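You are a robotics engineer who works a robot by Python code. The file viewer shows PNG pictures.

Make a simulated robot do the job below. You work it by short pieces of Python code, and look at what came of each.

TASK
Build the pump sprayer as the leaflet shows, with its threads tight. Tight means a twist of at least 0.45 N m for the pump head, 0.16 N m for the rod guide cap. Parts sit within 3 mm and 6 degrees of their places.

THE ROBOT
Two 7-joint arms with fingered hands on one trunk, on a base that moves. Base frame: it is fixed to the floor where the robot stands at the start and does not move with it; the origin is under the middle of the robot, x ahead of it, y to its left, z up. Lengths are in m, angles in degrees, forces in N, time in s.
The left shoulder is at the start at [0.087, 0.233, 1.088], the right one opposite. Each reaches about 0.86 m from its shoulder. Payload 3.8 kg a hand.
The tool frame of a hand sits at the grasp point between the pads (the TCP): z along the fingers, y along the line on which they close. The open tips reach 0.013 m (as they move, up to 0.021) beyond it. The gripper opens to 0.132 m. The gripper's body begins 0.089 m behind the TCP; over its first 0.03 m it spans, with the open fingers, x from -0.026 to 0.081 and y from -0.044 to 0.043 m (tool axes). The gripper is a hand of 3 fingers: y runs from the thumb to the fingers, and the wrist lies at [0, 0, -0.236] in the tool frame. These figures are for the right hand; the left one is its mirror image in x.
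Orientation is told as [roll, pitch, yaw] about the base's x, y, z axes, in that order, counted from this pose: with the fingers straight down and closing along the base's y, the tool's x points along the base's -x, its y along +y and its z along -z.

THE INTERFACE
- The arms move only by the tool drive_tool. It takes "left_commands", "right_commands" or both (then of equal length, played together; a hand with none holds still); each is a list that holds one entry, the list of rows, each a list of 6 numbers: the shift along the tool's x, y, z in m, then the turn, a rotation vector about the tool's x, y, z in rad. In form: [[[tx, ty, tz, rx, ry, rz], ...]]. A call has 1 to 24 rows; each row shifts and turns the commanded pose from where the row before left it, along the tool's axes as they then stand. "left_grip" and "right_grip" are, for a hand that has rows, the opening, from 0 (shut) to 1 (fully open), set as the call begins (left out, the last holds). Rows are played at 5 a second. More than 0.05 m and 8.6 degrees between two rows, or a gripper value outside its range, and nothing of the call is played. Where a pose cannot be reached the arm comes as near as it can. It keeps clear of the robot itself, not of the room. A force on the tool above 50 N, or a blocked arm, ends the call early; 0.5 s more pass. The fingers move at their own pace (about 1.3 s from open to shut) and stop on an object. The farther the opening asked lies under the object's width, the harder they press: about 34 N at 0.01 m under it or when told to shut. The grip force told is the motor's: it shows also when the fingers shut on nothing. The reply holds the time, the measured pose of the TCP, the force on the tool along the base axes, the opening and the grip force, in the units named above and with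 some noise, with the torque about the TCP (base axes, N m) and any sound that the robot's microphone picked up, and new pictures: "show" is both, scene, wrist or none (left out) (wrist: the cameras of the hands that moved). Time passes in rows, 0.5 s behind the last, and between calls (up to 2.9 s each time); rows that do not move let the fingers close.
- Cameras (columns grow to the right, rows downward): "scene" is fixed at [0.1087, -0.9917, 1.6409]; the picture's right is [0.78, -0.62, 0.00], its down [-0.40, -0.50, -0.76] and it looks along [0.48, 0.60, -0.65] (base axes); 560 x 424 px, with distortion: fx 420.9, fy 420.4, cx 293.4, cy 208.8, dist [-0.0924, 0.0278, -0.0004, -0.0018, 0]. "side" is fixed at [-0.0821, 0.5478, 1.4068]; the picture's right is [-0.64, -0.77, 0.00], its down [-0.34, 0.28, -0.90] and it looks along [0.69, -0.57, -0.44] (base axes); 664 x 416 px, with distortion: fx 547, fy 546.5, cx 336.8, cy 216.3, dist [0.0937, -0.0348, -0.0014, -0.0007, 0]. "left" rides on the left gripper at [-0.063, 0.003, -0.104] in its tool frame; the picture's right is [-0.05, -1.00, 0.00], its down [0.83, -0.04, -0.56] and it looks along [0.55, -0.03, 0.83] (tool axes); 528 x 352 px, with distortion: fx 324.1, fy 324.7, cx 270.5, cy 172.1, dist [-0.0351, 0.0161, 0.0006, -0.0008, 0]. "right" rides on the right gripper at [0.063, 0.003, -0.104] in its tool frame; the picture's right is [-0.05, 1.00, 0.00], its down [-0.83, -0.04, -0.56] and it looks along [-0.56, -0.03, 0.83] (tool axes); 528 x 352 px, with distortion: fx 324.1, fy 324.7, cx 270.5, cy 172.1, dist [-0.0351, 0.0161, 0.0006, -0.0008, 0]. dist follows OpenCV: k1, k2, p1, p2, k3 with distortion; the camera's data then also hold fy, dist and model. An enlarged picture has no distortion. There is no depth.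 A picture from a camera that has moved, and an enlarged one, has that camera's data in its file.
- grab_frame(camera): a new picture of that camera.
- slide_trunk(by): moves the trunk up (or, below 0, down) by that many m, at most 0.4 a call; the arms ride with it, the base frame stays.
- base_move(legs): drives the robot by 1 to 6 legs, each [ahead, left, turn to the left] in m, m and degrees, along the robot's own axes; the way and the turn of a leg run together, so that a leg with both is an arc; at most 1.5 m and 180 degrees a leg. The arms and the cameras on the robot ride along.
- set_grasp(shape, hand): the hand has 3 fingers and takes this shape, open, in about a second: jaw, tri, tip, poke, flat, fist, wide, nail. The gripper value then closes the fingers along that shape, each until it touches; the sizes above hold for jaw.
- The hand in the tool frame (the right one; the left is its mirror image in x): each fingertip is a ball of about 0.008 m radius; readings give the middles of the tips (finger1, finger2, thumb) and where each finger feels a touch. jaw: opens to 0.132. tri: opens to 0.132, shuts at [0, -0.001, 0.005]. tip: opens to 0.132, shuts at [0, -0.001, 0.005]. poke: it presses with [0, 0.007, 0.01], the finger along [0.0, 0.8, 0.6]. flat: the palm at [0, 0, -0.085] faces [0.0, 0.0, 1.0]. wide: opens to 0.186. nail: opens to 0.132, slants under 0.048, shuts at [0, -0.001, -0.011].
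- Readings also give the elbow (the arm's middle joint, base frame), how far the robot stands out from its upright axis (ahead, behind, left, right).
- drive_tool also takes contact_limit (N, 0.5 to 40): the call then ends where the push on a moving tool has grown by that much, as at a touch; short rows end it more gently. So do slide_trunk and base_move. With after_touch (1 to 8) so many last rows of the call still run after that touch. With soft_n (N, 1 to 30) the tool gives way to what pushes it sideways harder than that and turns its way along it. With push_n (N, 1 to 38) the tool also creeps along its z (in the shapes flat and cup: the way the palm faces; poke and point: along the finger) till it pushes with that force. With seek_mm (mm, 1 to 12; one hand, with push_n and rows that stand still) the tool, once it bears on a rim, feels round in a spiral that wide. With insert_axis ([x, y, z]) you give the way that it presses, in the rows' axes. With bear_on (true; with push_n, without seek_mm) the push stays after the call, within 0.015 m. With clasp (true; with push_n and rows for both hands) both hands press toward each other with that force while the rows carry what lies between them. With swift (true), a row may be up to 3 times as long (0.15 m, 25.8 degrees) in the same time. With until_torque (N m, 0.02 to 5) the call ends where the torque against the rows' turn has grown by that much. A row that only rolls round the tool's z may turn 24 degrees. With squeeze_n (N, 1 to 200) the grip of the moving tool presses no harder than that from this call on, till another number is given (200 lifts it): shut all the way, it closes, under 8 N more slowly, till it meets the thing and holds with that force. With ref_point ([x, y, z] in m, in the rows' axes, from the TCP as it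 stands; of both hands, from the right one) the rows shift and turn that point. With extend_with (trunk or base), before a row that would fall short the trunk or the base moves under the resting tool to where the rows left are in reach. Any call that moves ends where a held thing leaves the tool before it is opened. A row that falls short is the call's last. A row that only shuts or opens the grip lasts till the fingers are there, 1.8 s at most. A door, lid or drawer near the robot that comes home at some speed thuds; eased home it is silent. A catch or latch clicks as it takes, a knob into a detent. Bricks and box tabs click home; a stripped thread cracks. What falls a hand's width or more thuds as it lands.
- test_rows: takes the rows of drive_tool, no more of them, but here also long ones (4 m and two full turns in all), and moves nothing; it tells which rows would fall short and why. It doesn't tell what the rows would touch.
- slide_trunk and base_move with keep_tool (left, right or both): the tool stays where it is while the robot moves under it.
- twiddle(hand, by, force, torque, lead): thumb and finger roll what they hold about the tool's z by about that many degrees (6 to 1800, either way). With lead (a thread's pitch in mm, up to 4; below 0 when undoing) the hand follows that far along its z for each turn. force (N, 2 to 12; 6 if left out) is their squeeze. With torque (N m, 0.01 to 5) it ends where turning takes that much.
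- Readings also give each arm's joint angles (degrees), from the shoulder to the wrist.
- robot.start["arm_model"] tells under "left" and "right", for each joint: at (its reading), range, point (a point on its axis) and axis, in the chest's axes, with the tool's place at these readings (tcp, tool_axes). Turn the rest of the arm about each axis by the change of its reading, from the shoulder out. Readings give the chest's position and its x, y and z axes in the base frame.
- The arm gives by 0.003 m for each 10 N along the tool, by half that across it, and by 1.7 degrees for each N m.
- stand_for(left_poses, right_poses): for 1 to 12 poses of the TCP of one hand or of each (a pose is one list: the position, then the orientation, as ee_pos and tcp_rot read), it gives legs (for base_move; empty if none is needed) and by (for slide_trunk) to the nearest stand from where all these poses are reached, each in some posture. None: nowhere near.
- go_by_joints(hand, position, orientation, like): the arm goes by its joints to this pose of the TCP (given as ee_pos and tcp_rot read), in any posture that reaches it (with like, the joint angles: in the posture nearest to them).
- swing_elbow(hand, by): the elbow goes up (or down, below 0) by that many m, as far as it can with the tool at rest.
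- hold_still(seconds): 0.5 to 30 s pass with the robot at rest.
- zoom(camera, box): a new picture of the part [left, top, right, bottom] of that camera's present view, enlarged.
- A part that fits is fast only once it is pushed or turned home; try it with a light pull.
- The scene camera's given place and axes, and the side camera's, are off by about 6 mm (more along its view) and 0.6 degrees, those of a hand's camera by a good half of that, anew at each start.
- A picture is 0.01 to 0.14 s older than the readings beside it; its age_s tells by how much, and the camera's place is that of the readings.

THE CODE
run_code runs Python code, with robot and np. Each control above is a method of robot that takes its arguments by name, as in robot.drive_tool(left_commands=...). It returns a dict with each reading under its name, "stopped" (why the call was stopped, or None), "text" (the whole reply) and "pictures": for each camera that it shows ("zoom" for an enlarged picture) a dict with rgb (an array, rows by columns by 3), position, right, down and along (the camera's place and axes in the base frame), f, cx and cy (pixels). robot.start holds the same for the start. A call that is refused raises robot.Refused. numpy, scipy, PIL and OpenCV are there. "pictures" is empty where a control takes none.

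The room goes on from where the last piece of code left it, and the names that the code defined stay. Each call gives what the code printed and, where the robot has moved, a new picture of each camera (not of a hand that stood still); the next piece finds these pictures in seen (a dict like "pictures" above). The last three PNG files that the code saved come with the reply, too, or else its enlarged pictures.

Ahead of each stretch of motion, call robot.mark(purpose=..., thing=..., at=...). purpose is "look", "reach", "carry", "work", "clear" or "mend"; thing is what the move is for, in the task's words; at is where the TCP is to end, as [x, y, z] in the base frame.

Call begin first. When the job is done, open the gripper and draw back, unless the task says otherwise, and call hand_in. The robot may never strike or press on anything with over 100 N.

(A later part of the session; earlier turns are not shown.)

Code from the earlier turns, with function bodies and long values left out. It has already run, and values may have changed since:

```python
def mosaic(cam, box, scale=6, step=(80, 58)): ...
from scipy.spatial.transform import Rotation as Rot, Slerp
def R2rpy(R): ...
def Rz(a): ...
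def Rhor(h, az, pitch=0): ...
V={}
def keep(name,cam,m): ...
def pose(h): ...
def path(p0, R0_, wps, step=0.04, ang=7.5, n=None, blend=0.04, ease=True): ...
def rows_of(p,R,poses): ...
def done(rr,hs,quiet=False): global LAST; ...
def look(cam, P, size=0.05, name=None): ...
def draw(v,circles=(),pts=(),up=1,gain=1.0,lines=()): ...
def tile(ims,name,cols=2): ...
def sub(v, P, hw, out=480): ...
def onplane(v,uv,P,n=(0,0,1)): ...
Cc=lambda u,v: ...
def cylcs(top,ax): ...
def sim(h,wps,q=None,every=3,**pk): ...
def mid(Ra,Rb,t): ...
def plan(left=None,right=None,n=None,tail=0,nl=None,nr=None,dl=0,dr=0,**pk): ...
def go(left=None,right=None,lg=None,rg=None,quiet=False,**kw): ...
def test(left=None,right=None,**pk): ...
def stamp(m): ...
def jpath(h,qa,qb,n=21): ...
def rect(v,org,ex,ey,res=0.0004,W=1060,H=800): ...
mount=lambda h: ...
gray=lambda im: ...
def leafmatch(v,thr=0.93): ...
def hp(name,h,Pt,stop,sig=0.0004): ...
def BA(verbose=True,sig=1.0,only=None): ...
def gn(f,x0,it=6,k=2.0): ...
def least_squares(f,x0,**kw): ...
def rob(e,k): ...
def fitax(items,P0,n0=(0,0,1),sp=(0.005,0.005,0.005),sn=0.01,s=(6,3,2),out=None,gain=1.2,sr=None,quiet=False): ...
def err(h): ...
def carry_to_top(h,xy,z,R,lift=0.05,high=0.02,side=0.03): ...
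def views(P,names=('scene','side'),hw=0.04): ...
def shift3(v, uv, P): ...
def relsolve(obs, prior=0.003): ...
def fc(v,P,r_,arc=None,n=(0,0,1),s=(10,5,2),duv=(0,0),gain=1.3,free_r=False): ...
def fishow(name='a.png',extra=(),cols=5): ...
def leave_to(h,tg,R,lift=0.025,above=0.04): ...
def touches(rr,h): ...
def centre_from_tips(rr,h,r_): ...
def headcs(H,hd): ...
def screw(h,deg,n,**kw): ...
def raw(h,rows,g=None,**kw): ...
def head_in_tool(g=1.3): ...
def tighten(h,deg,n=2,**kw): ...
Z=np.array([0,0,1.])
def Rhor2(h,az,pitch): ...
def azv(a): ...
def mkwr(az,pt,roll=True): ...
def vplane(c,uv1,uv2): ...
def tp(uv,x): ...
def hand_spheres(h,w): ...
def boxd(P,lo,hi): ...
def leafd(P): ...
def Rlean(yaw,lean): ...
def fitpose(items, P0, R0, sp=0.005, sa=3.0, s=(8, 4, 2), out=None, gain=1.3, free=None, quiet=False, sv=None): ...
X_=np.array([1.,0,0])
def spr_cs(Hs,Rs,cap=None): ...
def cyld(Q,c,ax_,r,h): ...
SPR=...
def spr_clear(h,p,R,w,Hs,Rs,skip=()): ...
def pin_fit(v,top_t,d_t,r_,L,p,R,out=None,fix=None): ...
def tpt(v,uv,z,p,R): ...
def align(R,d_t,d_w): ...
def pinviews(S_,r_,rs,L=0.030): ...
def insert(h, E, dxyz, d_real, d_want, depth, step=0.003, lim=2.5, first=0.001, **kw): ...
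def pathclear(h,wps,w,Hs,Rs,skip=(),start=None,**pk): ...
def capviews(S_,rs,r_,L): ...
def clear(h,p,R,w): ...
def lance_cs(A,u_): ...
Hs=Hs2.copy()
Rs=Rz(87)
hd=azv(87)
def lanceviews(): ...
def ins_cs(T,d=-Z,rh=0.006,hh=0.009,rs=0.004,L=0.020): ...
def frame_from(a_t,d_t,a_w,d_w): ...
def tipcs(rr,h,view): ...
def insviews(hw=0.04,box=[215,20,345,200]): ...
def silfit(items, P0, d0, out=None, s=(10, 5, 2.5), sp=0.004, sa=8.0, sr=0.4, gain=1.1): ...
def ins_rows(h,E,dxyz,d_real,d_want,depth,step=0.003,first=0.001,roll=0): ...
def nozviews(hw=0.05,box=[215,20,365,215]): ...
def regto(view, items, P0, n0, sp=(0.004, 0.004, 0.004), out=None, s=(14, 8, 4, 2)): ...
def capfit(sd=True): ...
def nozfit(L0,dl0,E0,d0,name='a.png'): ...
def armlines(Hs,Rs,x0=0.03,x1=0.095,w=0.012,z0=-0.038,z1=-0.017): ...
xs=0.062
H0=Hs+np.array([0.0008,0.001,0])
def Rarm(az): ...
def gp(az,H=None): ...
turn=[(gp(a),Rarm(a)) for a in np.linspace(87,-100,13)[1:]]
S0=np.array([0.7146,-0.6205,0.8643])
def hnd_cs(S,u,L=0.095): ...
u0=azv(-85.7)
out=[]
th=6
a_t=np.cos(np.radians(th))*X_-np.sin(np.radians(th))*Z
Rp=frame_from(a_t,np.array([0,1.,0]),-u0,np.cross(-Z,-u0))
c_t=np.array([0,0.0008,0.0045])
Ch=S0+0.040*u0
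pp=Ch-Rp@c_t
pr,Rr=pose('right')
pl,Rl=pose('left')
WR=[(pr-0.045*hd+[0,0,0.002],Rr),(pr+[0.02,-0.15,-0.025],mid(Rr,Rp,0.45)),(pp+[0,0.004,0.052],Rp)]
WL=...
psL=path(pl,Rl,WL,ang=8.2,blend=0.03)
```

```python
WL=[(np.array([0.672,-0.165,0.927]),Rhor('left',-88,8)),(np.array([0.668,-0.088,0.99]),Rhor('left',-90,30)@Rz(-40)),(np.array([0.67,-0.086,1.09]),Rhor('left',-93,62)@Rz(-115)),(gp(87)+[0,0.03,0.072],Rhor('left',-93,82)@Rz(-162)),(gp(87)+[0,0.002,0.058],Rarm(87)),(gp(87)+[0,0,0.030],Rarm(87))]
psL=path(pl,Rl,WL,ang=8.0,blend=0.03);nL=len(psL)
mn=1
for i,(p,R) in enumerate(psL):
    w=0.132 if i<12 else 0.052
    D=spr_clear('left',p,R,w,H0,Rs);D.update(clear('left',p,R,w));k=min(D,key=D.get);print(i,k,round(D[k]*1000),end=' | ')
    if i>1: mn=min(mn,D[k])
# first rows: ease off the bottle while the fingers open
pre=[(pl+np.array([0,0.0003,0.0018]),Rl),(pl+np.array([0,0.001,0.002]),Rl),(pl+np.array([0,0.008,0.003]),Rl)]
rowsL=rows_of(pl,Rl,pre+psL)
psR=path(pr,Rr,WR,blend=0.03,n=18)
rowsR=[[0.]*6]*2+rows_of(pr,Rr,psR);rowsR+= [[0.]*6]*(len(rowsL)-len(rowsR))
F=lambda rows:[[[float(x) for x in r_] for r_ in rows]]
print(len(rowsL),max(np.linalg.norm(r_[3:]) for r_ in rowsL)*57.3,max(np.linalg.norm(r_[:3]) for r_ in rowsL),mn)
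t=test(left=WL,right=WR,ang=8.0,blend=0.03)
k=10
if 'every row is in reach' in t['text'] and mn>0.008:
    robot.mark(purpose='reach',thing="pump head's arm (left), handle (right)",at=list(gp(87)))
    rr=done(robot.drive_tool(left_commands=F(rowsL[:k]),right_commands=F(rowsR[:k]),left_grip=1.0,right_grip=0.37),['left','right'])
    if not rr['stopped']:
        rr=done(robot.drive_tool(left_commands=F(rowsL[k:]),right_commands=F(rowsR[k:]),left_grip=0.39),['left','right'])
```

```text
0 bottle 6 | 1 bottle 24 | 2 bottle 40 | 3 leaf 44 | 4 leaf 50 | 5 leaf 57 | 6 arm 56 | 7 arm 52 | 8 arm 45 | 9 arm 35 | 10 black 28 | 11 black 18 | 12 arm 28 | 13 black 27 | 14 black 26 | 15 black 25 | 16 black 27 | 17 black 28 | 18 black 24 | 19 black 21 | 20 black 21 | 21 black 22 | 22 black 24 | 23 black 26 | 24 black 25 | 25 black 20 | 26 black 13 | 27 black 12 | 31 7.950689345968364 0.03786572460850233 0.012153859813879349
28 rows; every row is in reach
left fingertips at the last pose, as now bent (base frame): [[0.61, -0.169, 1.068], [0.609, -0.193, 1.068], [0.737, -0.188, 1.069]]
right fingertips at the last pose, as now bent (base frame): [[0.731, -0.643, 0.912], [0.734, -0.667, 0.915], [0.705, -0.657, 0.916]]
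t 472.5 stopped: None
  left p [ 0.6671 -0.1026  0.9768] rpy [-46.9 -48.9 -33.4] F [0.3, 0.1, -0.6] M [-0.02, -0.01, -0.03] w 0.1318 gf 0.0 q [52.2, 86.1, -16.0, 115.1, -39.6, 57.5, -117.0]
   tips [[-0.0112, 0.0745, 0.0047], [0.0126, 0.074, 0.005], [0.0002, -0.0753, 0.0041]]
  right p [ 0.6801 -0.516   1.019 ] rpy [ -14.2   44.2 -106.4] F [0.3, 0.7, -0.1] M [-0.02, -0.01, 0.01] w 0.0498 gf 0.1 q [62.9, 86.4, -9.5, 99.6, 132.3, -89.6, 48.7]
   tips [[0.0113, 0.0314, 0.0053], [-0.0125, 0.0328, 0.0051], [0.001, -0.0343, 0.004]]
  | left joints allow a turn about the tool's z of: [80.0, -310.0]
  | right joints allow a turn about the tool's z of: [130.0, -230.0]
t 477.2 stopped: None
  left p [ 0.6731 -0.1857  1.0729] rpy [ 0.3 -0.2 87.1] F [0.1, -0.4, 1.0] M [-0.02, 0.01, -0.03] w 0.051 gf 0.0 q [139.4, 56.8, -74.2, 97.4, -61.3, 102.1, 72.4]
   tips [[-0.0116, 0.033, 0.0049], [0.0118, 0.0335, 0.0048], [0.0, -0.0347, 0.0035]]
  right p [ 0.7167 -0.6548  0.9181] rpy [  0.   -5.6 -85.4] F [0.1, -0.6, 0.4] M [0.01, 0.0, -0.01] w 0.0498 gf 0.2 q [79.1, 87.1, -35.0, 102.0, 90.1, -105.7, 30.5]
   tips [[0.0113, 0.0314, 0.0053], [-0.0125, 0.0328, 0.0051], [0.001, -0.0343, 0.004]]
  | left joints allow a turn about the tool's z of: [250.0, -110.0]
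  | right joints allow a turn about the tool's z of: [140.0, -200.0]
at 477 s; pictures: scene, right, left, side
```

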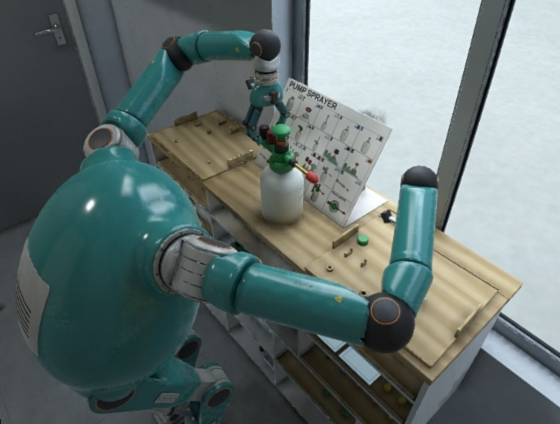

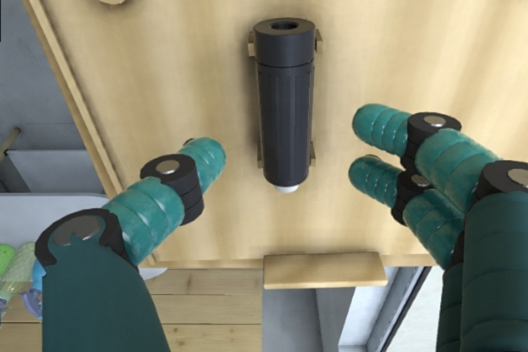

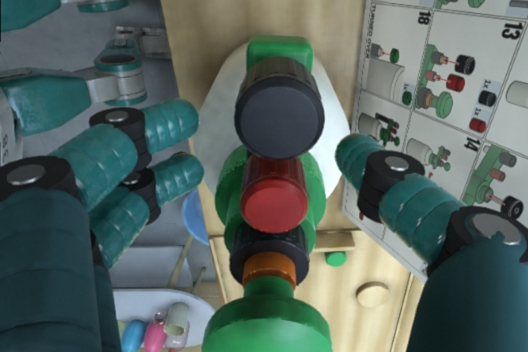

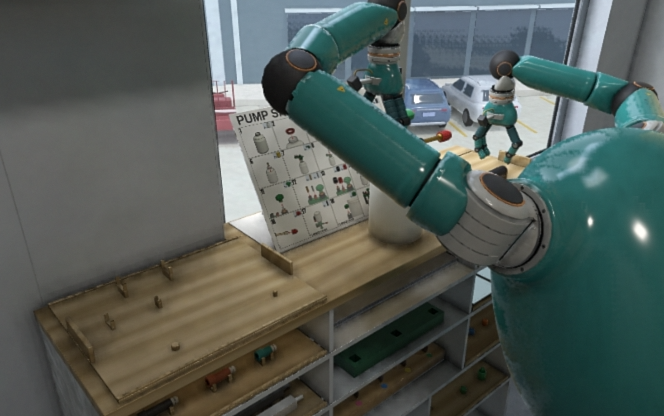

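```python
keep('L30','left',mosaic('left',[190,20,370,352],3))
keep('L31','left',mosaic('left',[340,0,470,170],5))
keep('R21','right',mosaic('right',[230,5,345,205],4))
look('scene',H0-0.06*Z,0.17,'scD')
def top_cs(H,R): return [(H+R@np.array(c),r_,R[:,2]) for c,r_ in [([0.0807,0,0.016],0.012),([0.0466,0,0.016],0.0105),([0,0,0.044],0.024),([0,0,-0.041],0.0325)]]
AL=lambda H,R:armlines(H,R,z0=-0.0335,z1=-0.015)
tile([draw('L30',top_cs(H0,Rs),lines=AL(H0,Rs),gain=1.3),draw('R21',hnd_cs(S0,u0,0.083),gain=1.3),draw('L31',gain=1.5),draw('scD',spr_cs(H0,Rs)+[(np.r_[H0[:2],0.85],0.059,Z)],gain=1.3)],'a.png',3)
```

```text
at 477 s; pictures: none, as the robot has not moved
```

```python
tile([draw('L30',top_cs(H0,Rs),lines=AL(H0,Rs),gain=1.3),draw('R21',hnd_cs(S0,u0,0.083),gain=1.3),draw('L31',gain=1.5),draw('scD',spr_cs(H0,Rs)+[(np.r_[H0[:2],0.85],0.059,Z)],gain=1.3)],'b.png',2)
```

```text
at 477 s; pictures: none, as the robot has not moved
```

```python
print([V[k]['rgb'].shape for k in ('L30','R21','L31','scD')])
tile([draw('L30',top_cs(H0,Rs),lines=AL(H0,Rs),gain=1.3),draw('R21',hnd_cs(S0,u0,0.083),gain=1.3)],'a.png',2)
tile([draw('L31',gain=1.5),draw('scD',spr_cs(H0,Rs)+[(np.r_[H0[:2],0.85],0.059,Z)],gain=1.3)],'b.png',2)
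```

```text
[(1005, 545, 3), (806, 464, 3), (864, 668, 3), (420, 560, 3)]
at 477 s; pictures: a.png, b.png
```

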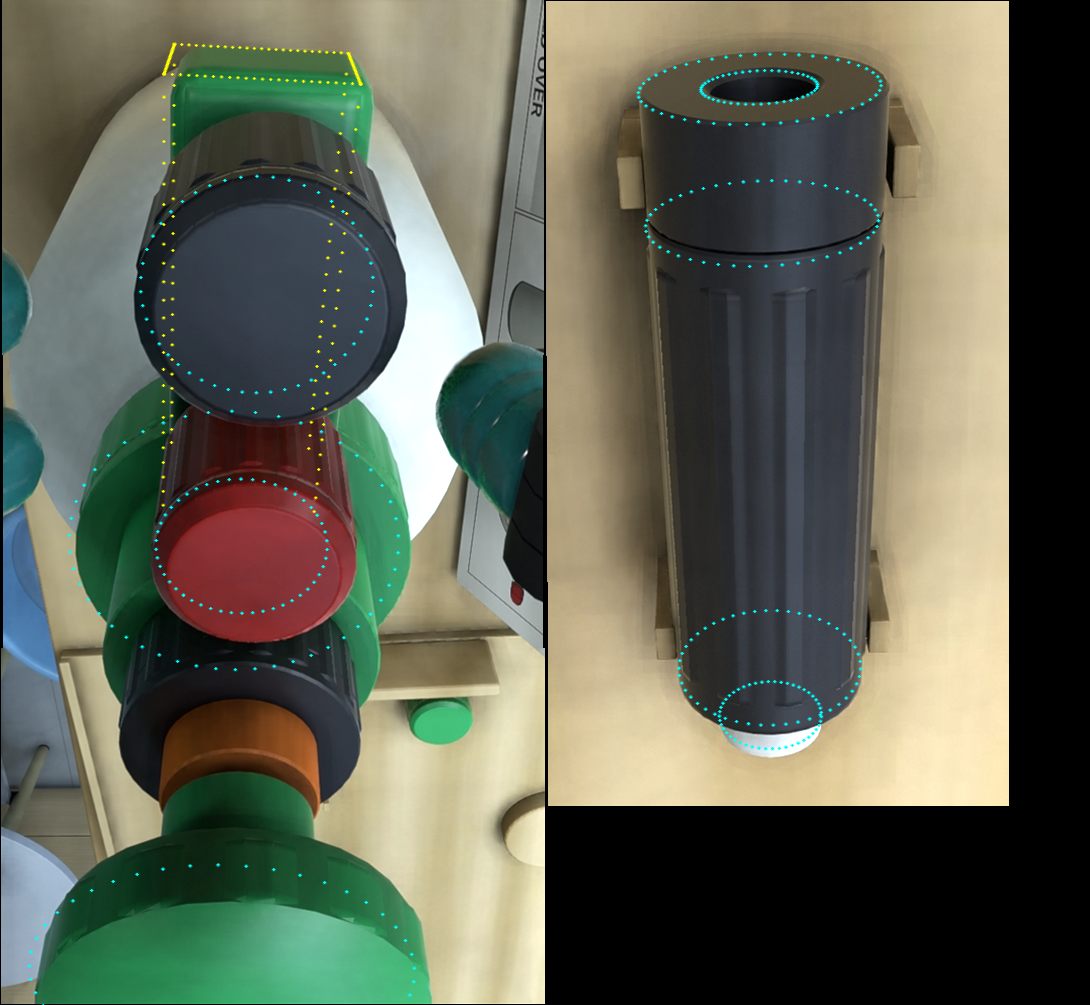

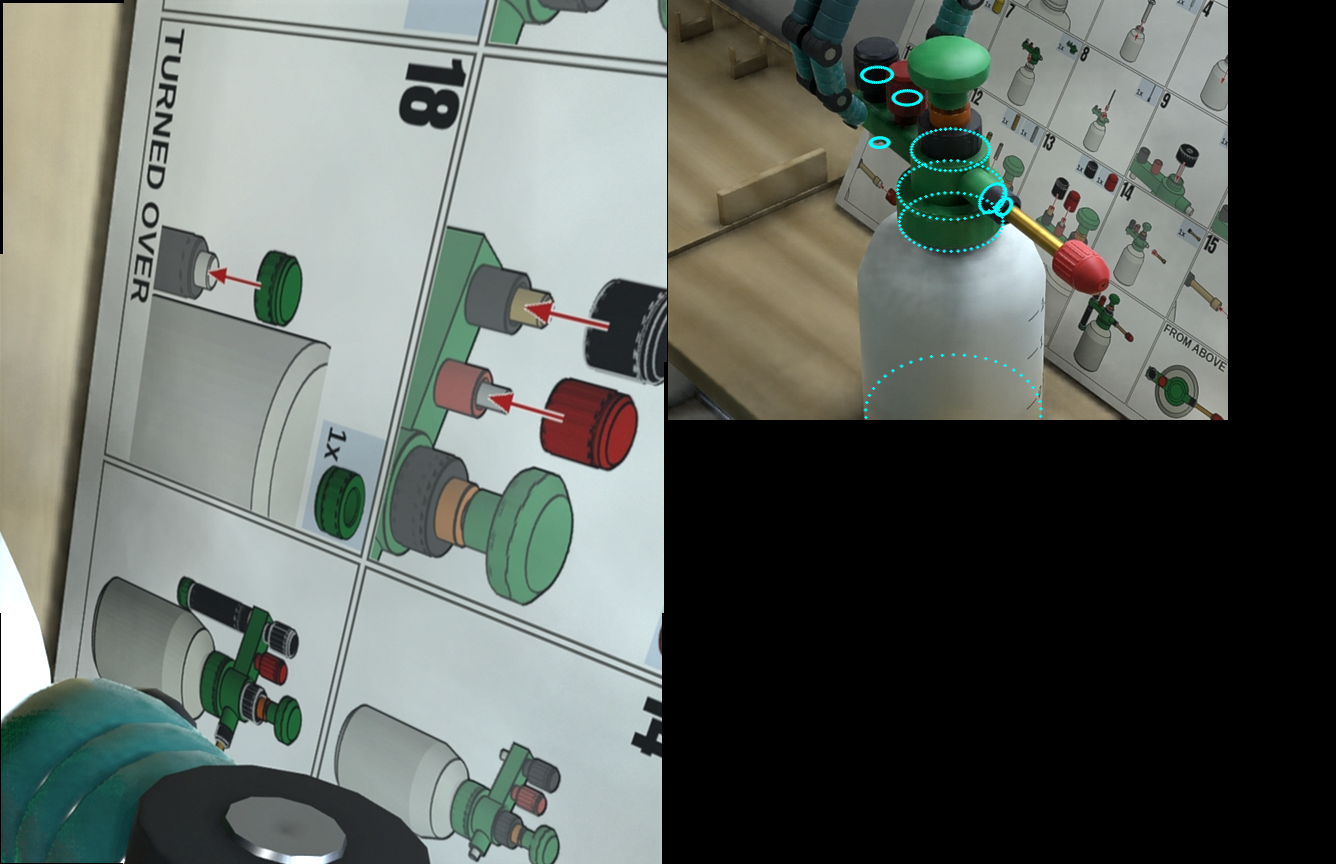

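```python
H0=H0+np.array([0.0008,-0.0005,0])
Ch=S0+0.040*u0+np.array([0.0003,0,-0.0004]);pp=Ch-Rp@c_t
robot.mark(purpose='reach',thing="pump head's arm (left), handle (right)",at=list(pp))
rr=go(left=[(gp(87),Rarm(87))],right=[(pp+[0,0,0.02],Rp),(pp,Rp)],lg=0.29,rg=0.32,n=5,tail=1,blend=0.01)
keep('L30','left',mosaic('left',[170,20,390,250],3))
keep('R21','right',mosaic('right',[190,0,400,260],3))
look('scene',H0-0.02*Z+0.04*hd,0.08,'scD')
tile([draw('L30',top_cs(H0,Rs),lines=AL(H0,Rs),gain=1.3),draw('R21',hnd_cs(S0,u0,0.083),gain=1.3),draw('scD',gain=1.5)],'a.png',3)
```

```text
t 478.6 stopped: None
  left p [ 0.6762 -0.1831  1.0483] rpy [-0.1  0.2 87.1] F [0.0, -0.8, -0.6] M [0.01, 0.02, -0.03] w 0.0383 gf 0.1 q [136.9, 57.8, -74.7, 100.6, -63.4, 99.2, 72.9]
   tips [[-0.0117, 0.0278, 0.0051], [0.0119, 0.0274, 0.0051], [0.0005, -0.0272, 0.0048]]
  right p [ 0.7159 -0.6599  0.8676] rpy [ -0.2  -6.2 -85.7] F [-0.5, 0.6, -0.7] M [-0.01, -0.03, 0.0] w 0.0418 gf 0.0 q [73.2, 86.5, -36.5, 103.0, 86.5, -99.7, 30.6]
   tips [[0.012, 0.029, 0.0052], [-0.0118, 0.0289, 0.0057], [0.0002, -0.0298, 0.0038]]
  | left joints allow a turn about the tool's z of: [250.0, -110.0]
  | right joints allow a turn about the tool's z of: [140.0, -200.0]
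at 479 s; pictures: scene, right, left, side
```

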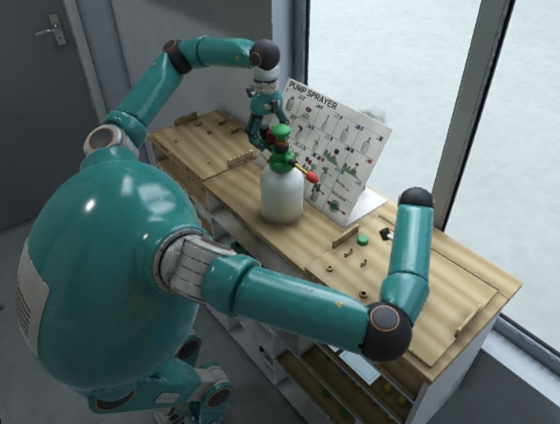

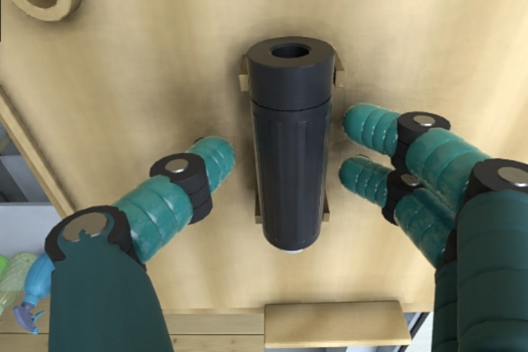

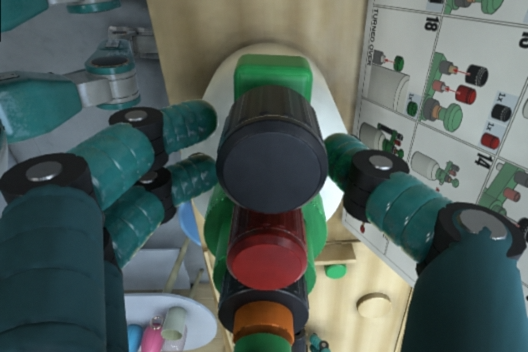

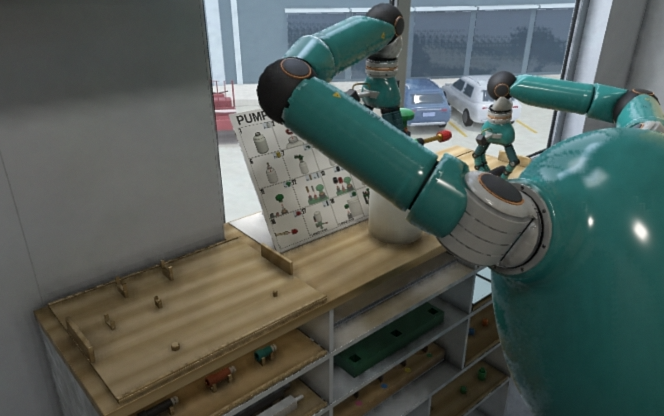

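```python
tile([draw('L30',top_cs(H0,Rs),lines=AL(H0,Rs),gain=1.3),draw('R21',hnd_cs(S0,u0,0.083),gain=1.3),draw('scD',tipcs(rr,'left','scD'),lines=AL(H0,Rs),gain=1.5,up=1.3)],'a.png',2)
```

```text
at 479 s; pictures: a.png
```

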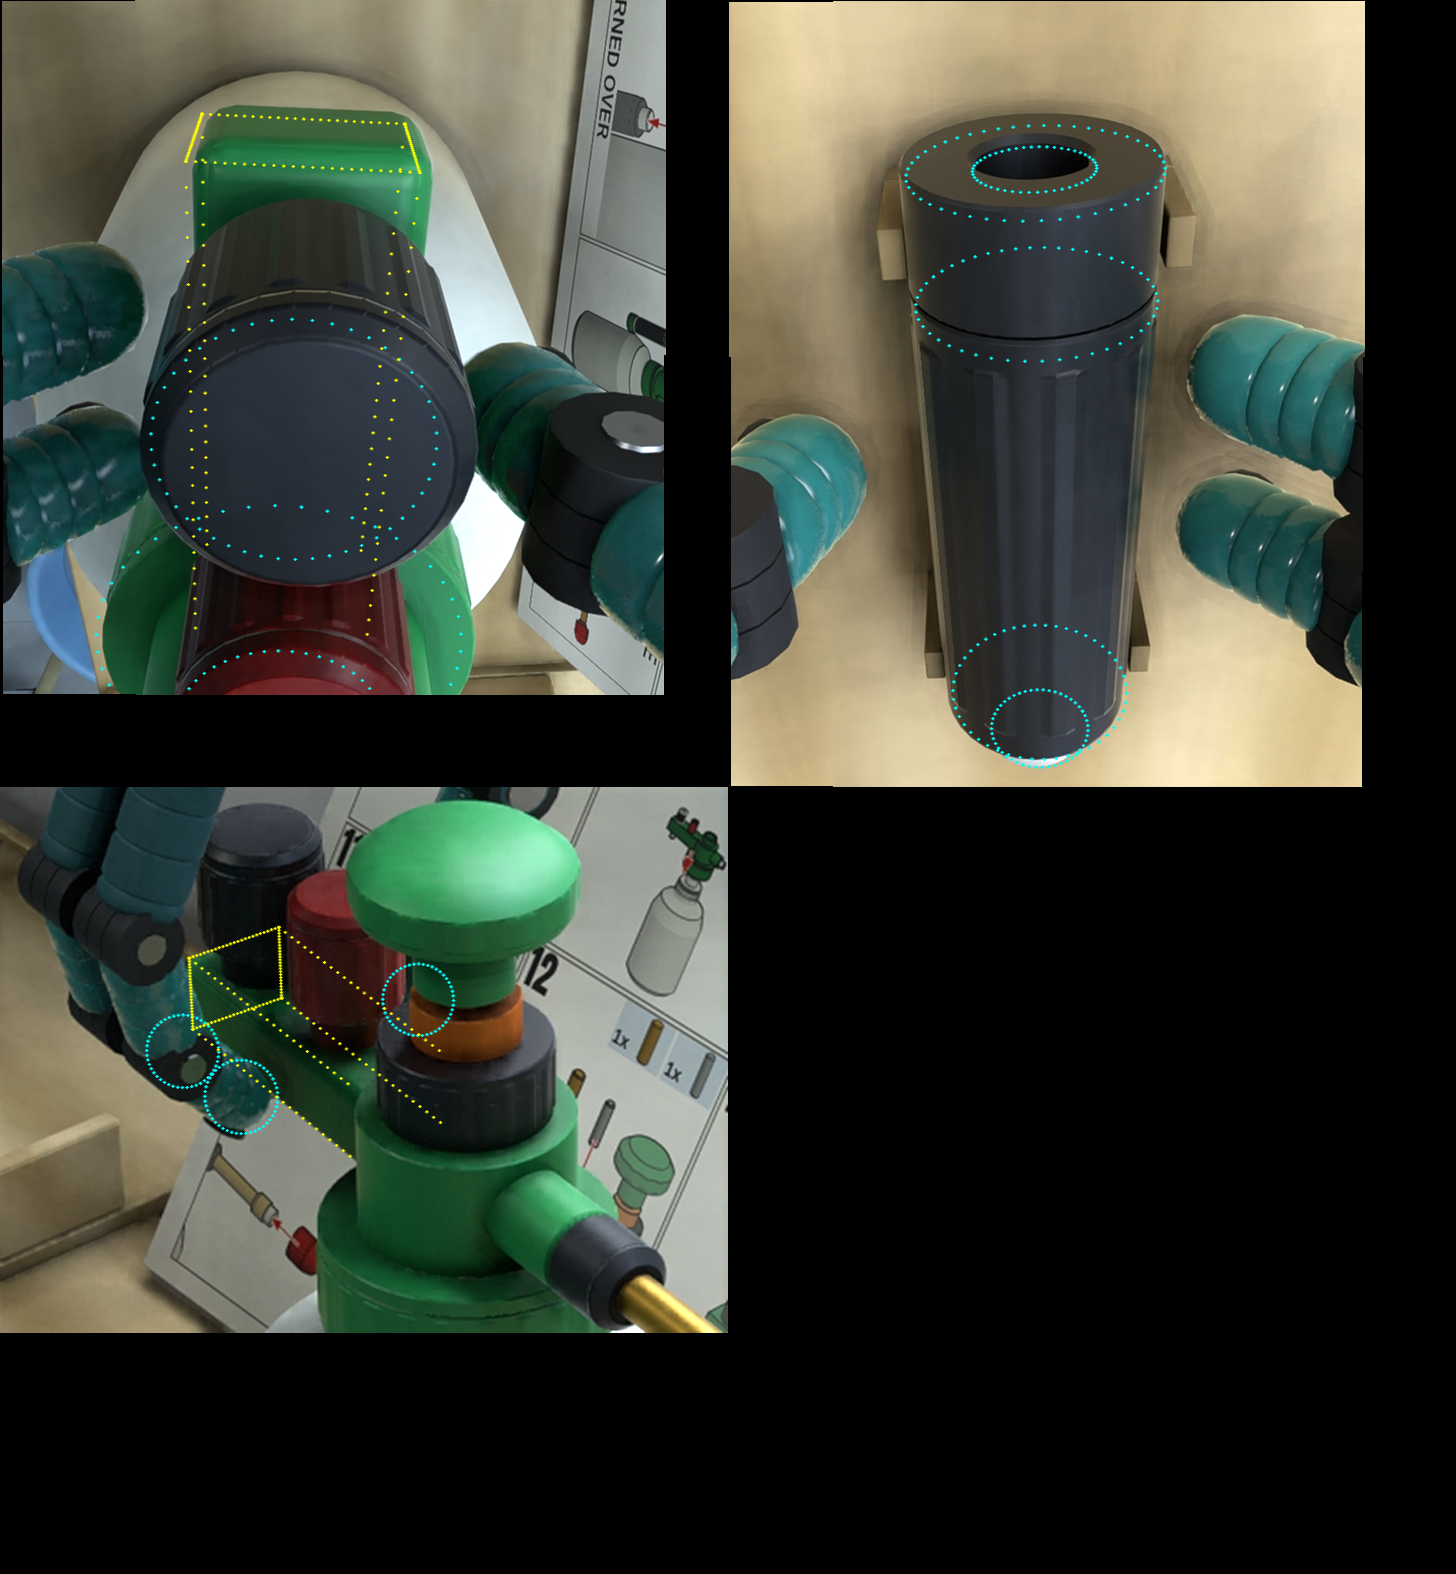

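```python
rr=done(robot.drive_tool(left_commands=F([[0]*6]*4),right_commands=F([[0]*6]*4),left_grip=0.0,right_grip=0.0,squeeze_n=30),['left','right'])
keep('L30','left',mosaic('left',[170,20,390,250],3))
keep('R21','right',mosaic('right',[190,0,400,260],3))
look('scene',H0-0.07*Z,0.2,'scD')
tile([draw('L30',top_cs(H0,Rs),lines=AL(H0,Rs),gain=1.3),draw('R21',hnd_cs(S0,u0,0.083),gain=1.3),draw('scD',spr_cs(H0,Rs)+[(np.r_[H0[:2],0.85],0.059,Z)],gain=1.3,up=1.3)],'a.png',2)
```

```text
t 480.6 stopped: None
  left p [ 0.6755 -0.1834  1.0471] rpy [-0.1  0.1 87.1] F [1.0, 1.5, -0.7] M [0.01, 0.04, 0.0] w 0.0218 gf 30.3 q [136.8, 57.8, -74.7, 100.6, -63.4, 99.2, 72.9]
   tips [[-0.0121, 0.0181, 0.0047], [0.0115, 0.0183, 0.0056], [-0.0001, -0.0192, 0.0035]]
  right p [ 0.7164 -0.6596  0.8677] rpy [ -0.2  -6.1 -85.7] F [1.1, -0.4, 0.4] M [0.03, -0.03, 0.01] w 0.0244 gf 29.9 q [73.3, 86.5, -36.5, 103.0, 86.5, -99.7, 30.7]
   tips [[0.0119, 0.0186, 0.0052], [-0.0124, 0.0191, 0.0056], [0.0, -0.0189, 0.0033]]
  | left_mean force: [0.12, 0.01, -0.02]
  | left_touch: [[-0.012, 0.0131, 0.0051], [0.0121, 0.0127, 0.0049], [0.0003, -0.0127, 0.0025]]
  | right_mean force: [1.0, 0.0, -0.16]
  | right_touch: [[0.0106, 0.014, 0.0038], [-0.0131, 0.0138, 0.0038], [-0.0001, -0.0131, 0.0041]]
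  | left joints allow a turn about the tool's z of: [250.0, -110.0]
  | right joints allow a turn about the tool's z of: [140.0, -200.0]
at 481 s; pictures: scene, right, left, side, a.png
```

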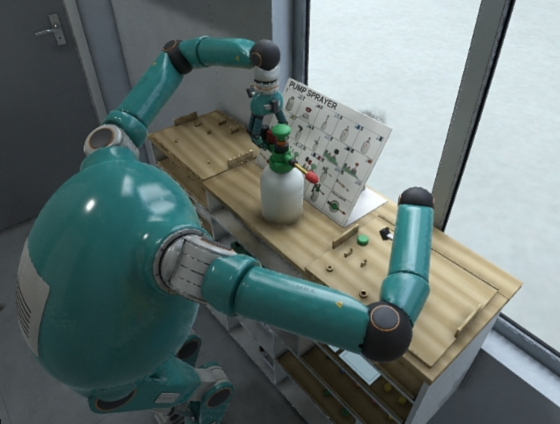

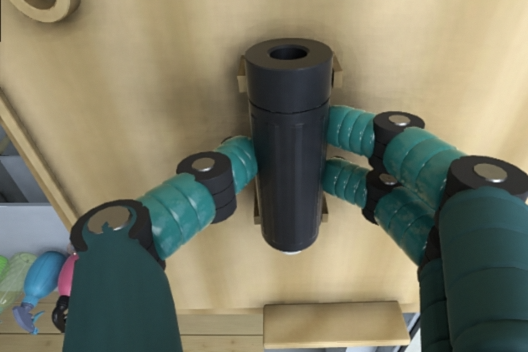

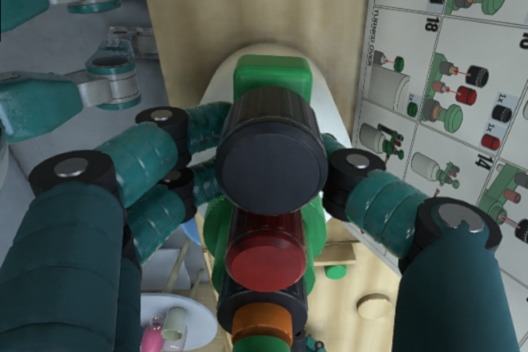

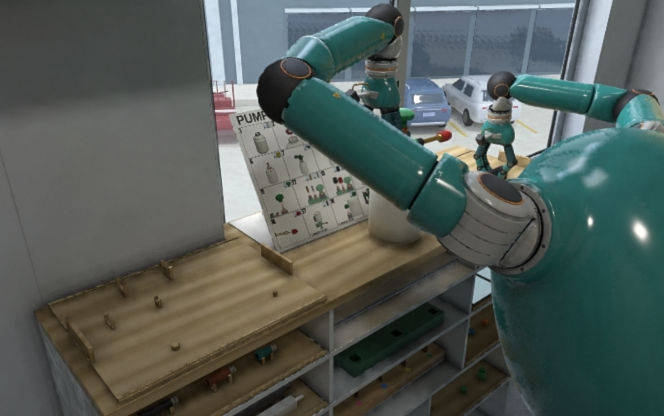

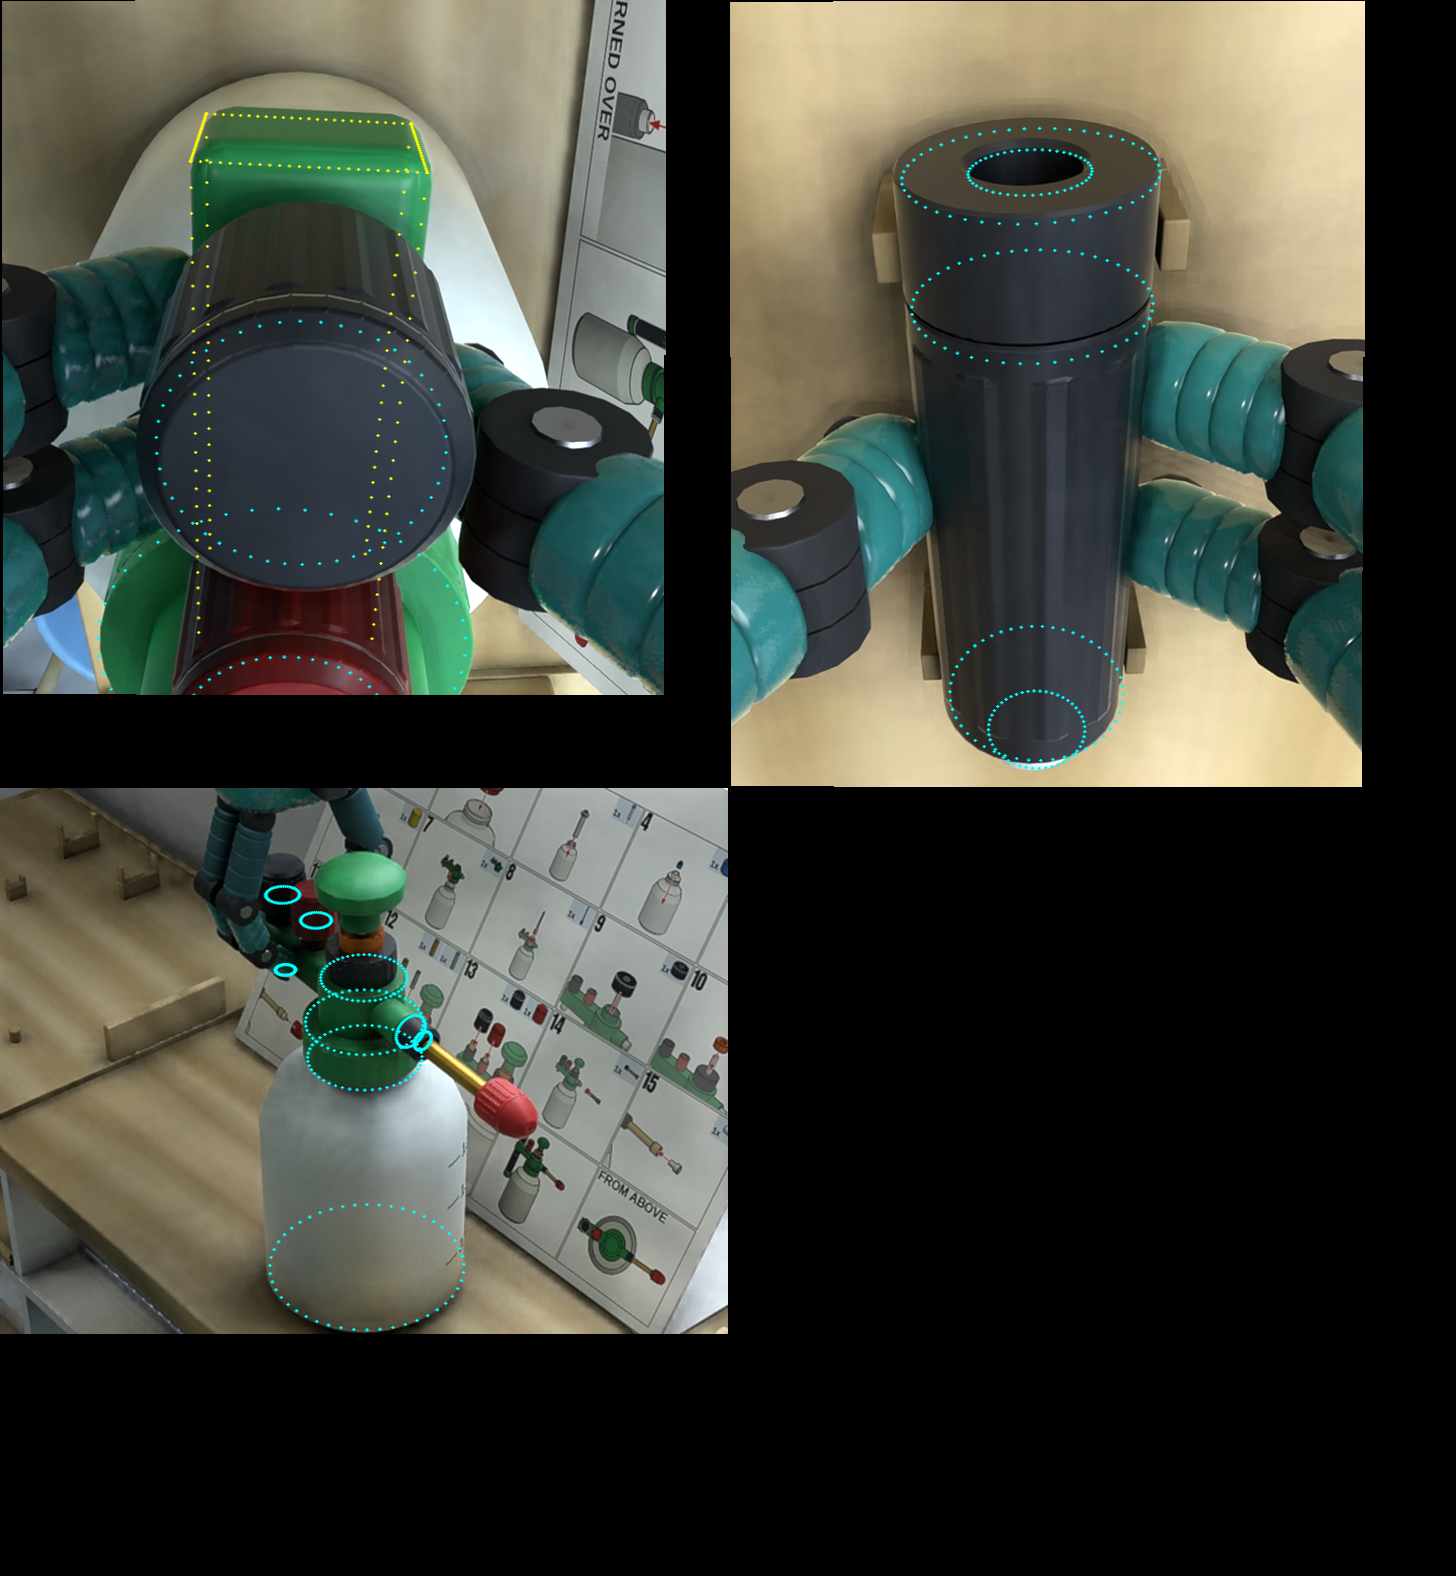

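```python
pl,Rl=pose('left');pr,Rr=pose('right')
H0=np.r_[(pl-0.0622*hd)[:2],1.067];print(H0)
H_t=Rl.T@(H0-pl);Rs_t=Rl.T@Rs
def sprpose():
    p,R=pose('left');return p+R@H_t,R@Rs_t
S_t=Rr.T@(S0+np.array([0,0.001,0])-pr);a_t=Rr.T@(-u0);print(S_t,a_t)
TA=-192
N=24;w=np.ones(N);w[0]=0.5;w[-1]=0.45;s=np.cumsum(w)/w.sum()
psL=[(H0+Rz(TA*x)@(pl-H0)+np.array([0,0,0.001*(i<N-1)]),Rz(TA*x)@Rl) for i,x in enumerate(s)]
Rs2=Rz(TA)@Rs;hd2=Rs2[:,0]
SP2=H0+Rs2@np.array([0.081,0,-0.047]);print(SP2)
Ri=frame_from(a_t,Z,Z,azv(85));print(Ri[:,2])
pi=SP2+np.array([0,0,-0.014])-Ri@S_t
pw=pi-0.035*azv(85)
WR=[(pr+[0,0,0.025],Rr),(pr+[-0.005,0.02,0.07],mid(Rr,Ri,0.12)),(pw-0.05*azv(85),mid(Rr,Ri,0.92)),(pw,Ri)]
psR=path(pr,Rr,WR,n=N,blend=0.03)
rowsL=rows_of(pl,Rl,psL);rowsR=rows_of(pr,Rr,psR)
print(max(np.linalg.norm(r_[3:]) for r_ in rowsL)*57.3,max(np.linalg.norm(r_[3:]) for r_ in rowsR)*57.3)
print('handle lowest',min(min((p+R@(S_t-a_t*k))[2] for k in (0,0.094))-0.014 for p,R in psR[3:]))
print('left',{k:round(min(clear('left',p,R,0.022)[k] for p,R in psL)*1000) for k in ('leaf','wall','win')})
pathclear('right',WR+[(pi,Ri),(pi+[0,0,0.0275],Ri)],0.025,H0,Rs2)
CL,rl=hand_spheres('left',0.022);CR,rr_=hand_spheres('right',0.025)
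def hh(a,b): return (np.linalg.norm((a[0]+CL@a[1].T)[:,None]-(b[0]+CR@b[1].T)[None],axis=2)-rl[:,None]-rr_[None]).min()
print('hands',min(hh(a,b) for a,b in zip(psL,psR)),hh(psL[-1],(pi+np.array([0,0,0.0275]),Ri)))
sim('right',WR+[(pi,Ri)])
t=robot.test_rows(left_commands=F(rowsL),right_commands=F(rowsR));print(t['text'])
t2=test(right=WR+[(pi,Ri),(pi+[0,0,0.03],Ri)])
```

```text
[ 0.6723 -0.2455  1.067 ]
[ 0.0402  0.0012 -0.0009] [ 0.9943 -0.0007 -0.1068]
[ 0.6513 -0.3238  1.02  ]
[ 0.0867  0.9905 -0.1068]
8.366629324070121 4.227418255715759
handle lowest 0.8946311219376836
left {'leaf': 93, 'wall': 222, 'win': 137}
right {'bottle': 12, 'sh1': 16, 'sh2': 24, 'under': 11, 'arm': 17, 'tray': 13}
hands 0.05687625844507741 0.01959198524209633
0 [ 0.716 -0.658  0.888] [  75.   87.  -35.  103.   89. -102.   31.] elbow [ 0.46 -0.79  1.08] wrist [ 0.71 -0.64  1.12] err 0.0
3 [ 0.701 -0.606  0.942] [ 71.  92. -26. 102. 110. -95.  31.] elbow [ 0.44 -0.79  1.09] wrist [ 0.7  -0.67  1.17] err 0.0
6 [ 0.68  -0.536  0.951] [ 55.  96. -17. 107. 129. -77.  29.] elbow [ 0.41 -0.81  1.09] wrist [ 0.67 -0.68  1.14] err 0.0
9 [ 0.659 -0.465  0.959] [ 37.  91.  -4. 114. 143. -60.  23.] elbow [ 0.39 -0.81  1.06] wrist [ 0.65 -0.67  1.08] err 0.0
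12 [ 0.645 -0.383  0.966] [ 36.  76.  -8. 122. 144. -45.  22.] elbow [ 0.39 -0.8   0.97] wrist [ 0.63 -0.62  1.01] err 0.0
14 [ 0.65  -0.327  0.966] [ 45.  70. -19. 125. 137. -36.  27.] elbow [ 0.43 -0.78  0.95] wrist [ 0.63 -0.56  0.99] err 0.0
every row is in reach
left fingertips at the last pose, as now bent (base frame): [[0.67, -0.32, 1.043], [0.676, -0.297, 1.043], [0.637, -0.299, 1.044]]
right fingertips at the last pose, as now bent (base frame): [[0.668, -0.359, 0.979], [0.667, -0.361, 0.955], [0.63, -0.359, 0.967]]
16 rows; every row is in reach
right fingertips at the last pose, as now bent (base frame): [[0.671, -0.324, 1.009], [0.67, -0.327, 0.985], [0.632, -0.324, 0.998]]
at 481 s; pictures: scene, side
```

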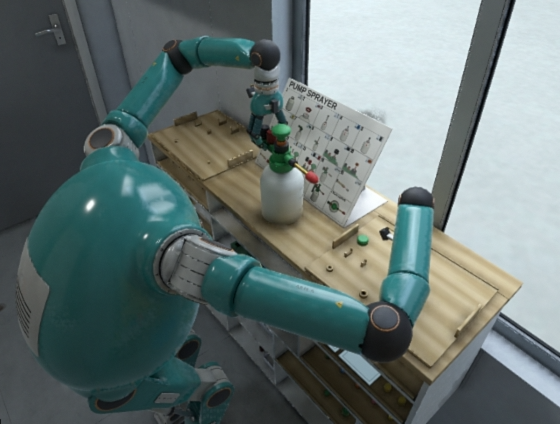

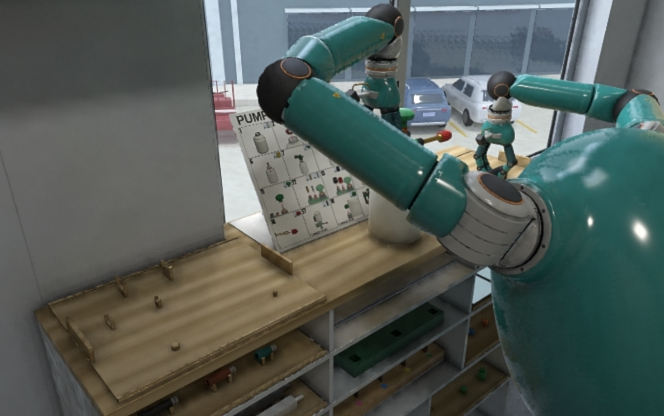

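```python
vs={}
for cam in ('scene','side'):
    b=dict(robot.grab_frame(camera=cam)['pictures'][cam]);b['cam']=cam;vs[cam]=b
for uv in [(198,215),(190,195),(175,175)]: print('scene',uv,onplane(vs['scene'],uv,[0,-0.26,0],(0,1,0)).round(3))
for uv in [(497,290),(493,260),(520,175),(545,150)]: print('side',uv,onplane(vs['side'],uv,[0,-0.26,0],(0,1,0)).round(3))
cs=[(np.r_[H0[:2],1.0415],0.150,Z)]
b=dict(robot.grab_frame(camera='left')['pictures']['left']);b['cam']='left'
tile([draw(vs['scene'],cs,up=1.5),draw(vs['side'],cs,up=1.5),draw(b,cs,up=1.5,gain=1.3)],'a.png',2)
```

```text
scene (198, 215) [ 0.409 -0.26   0.982]
scene (190, 195) [ 0.399 -0.26   1.048]
scene (175, 175) [ 0.374 -0.26   1.115]
side (497, 290) [ 0.411 -0.26   0.819]
side (493, 260) [ 0.429 -0.26   0.878]
side (520, 175) [ 0.403 -0.26   1.06 ]
side (545, 150) [ 0.367 -0.26   1.115]
at 481 s; pictures: a.png
```

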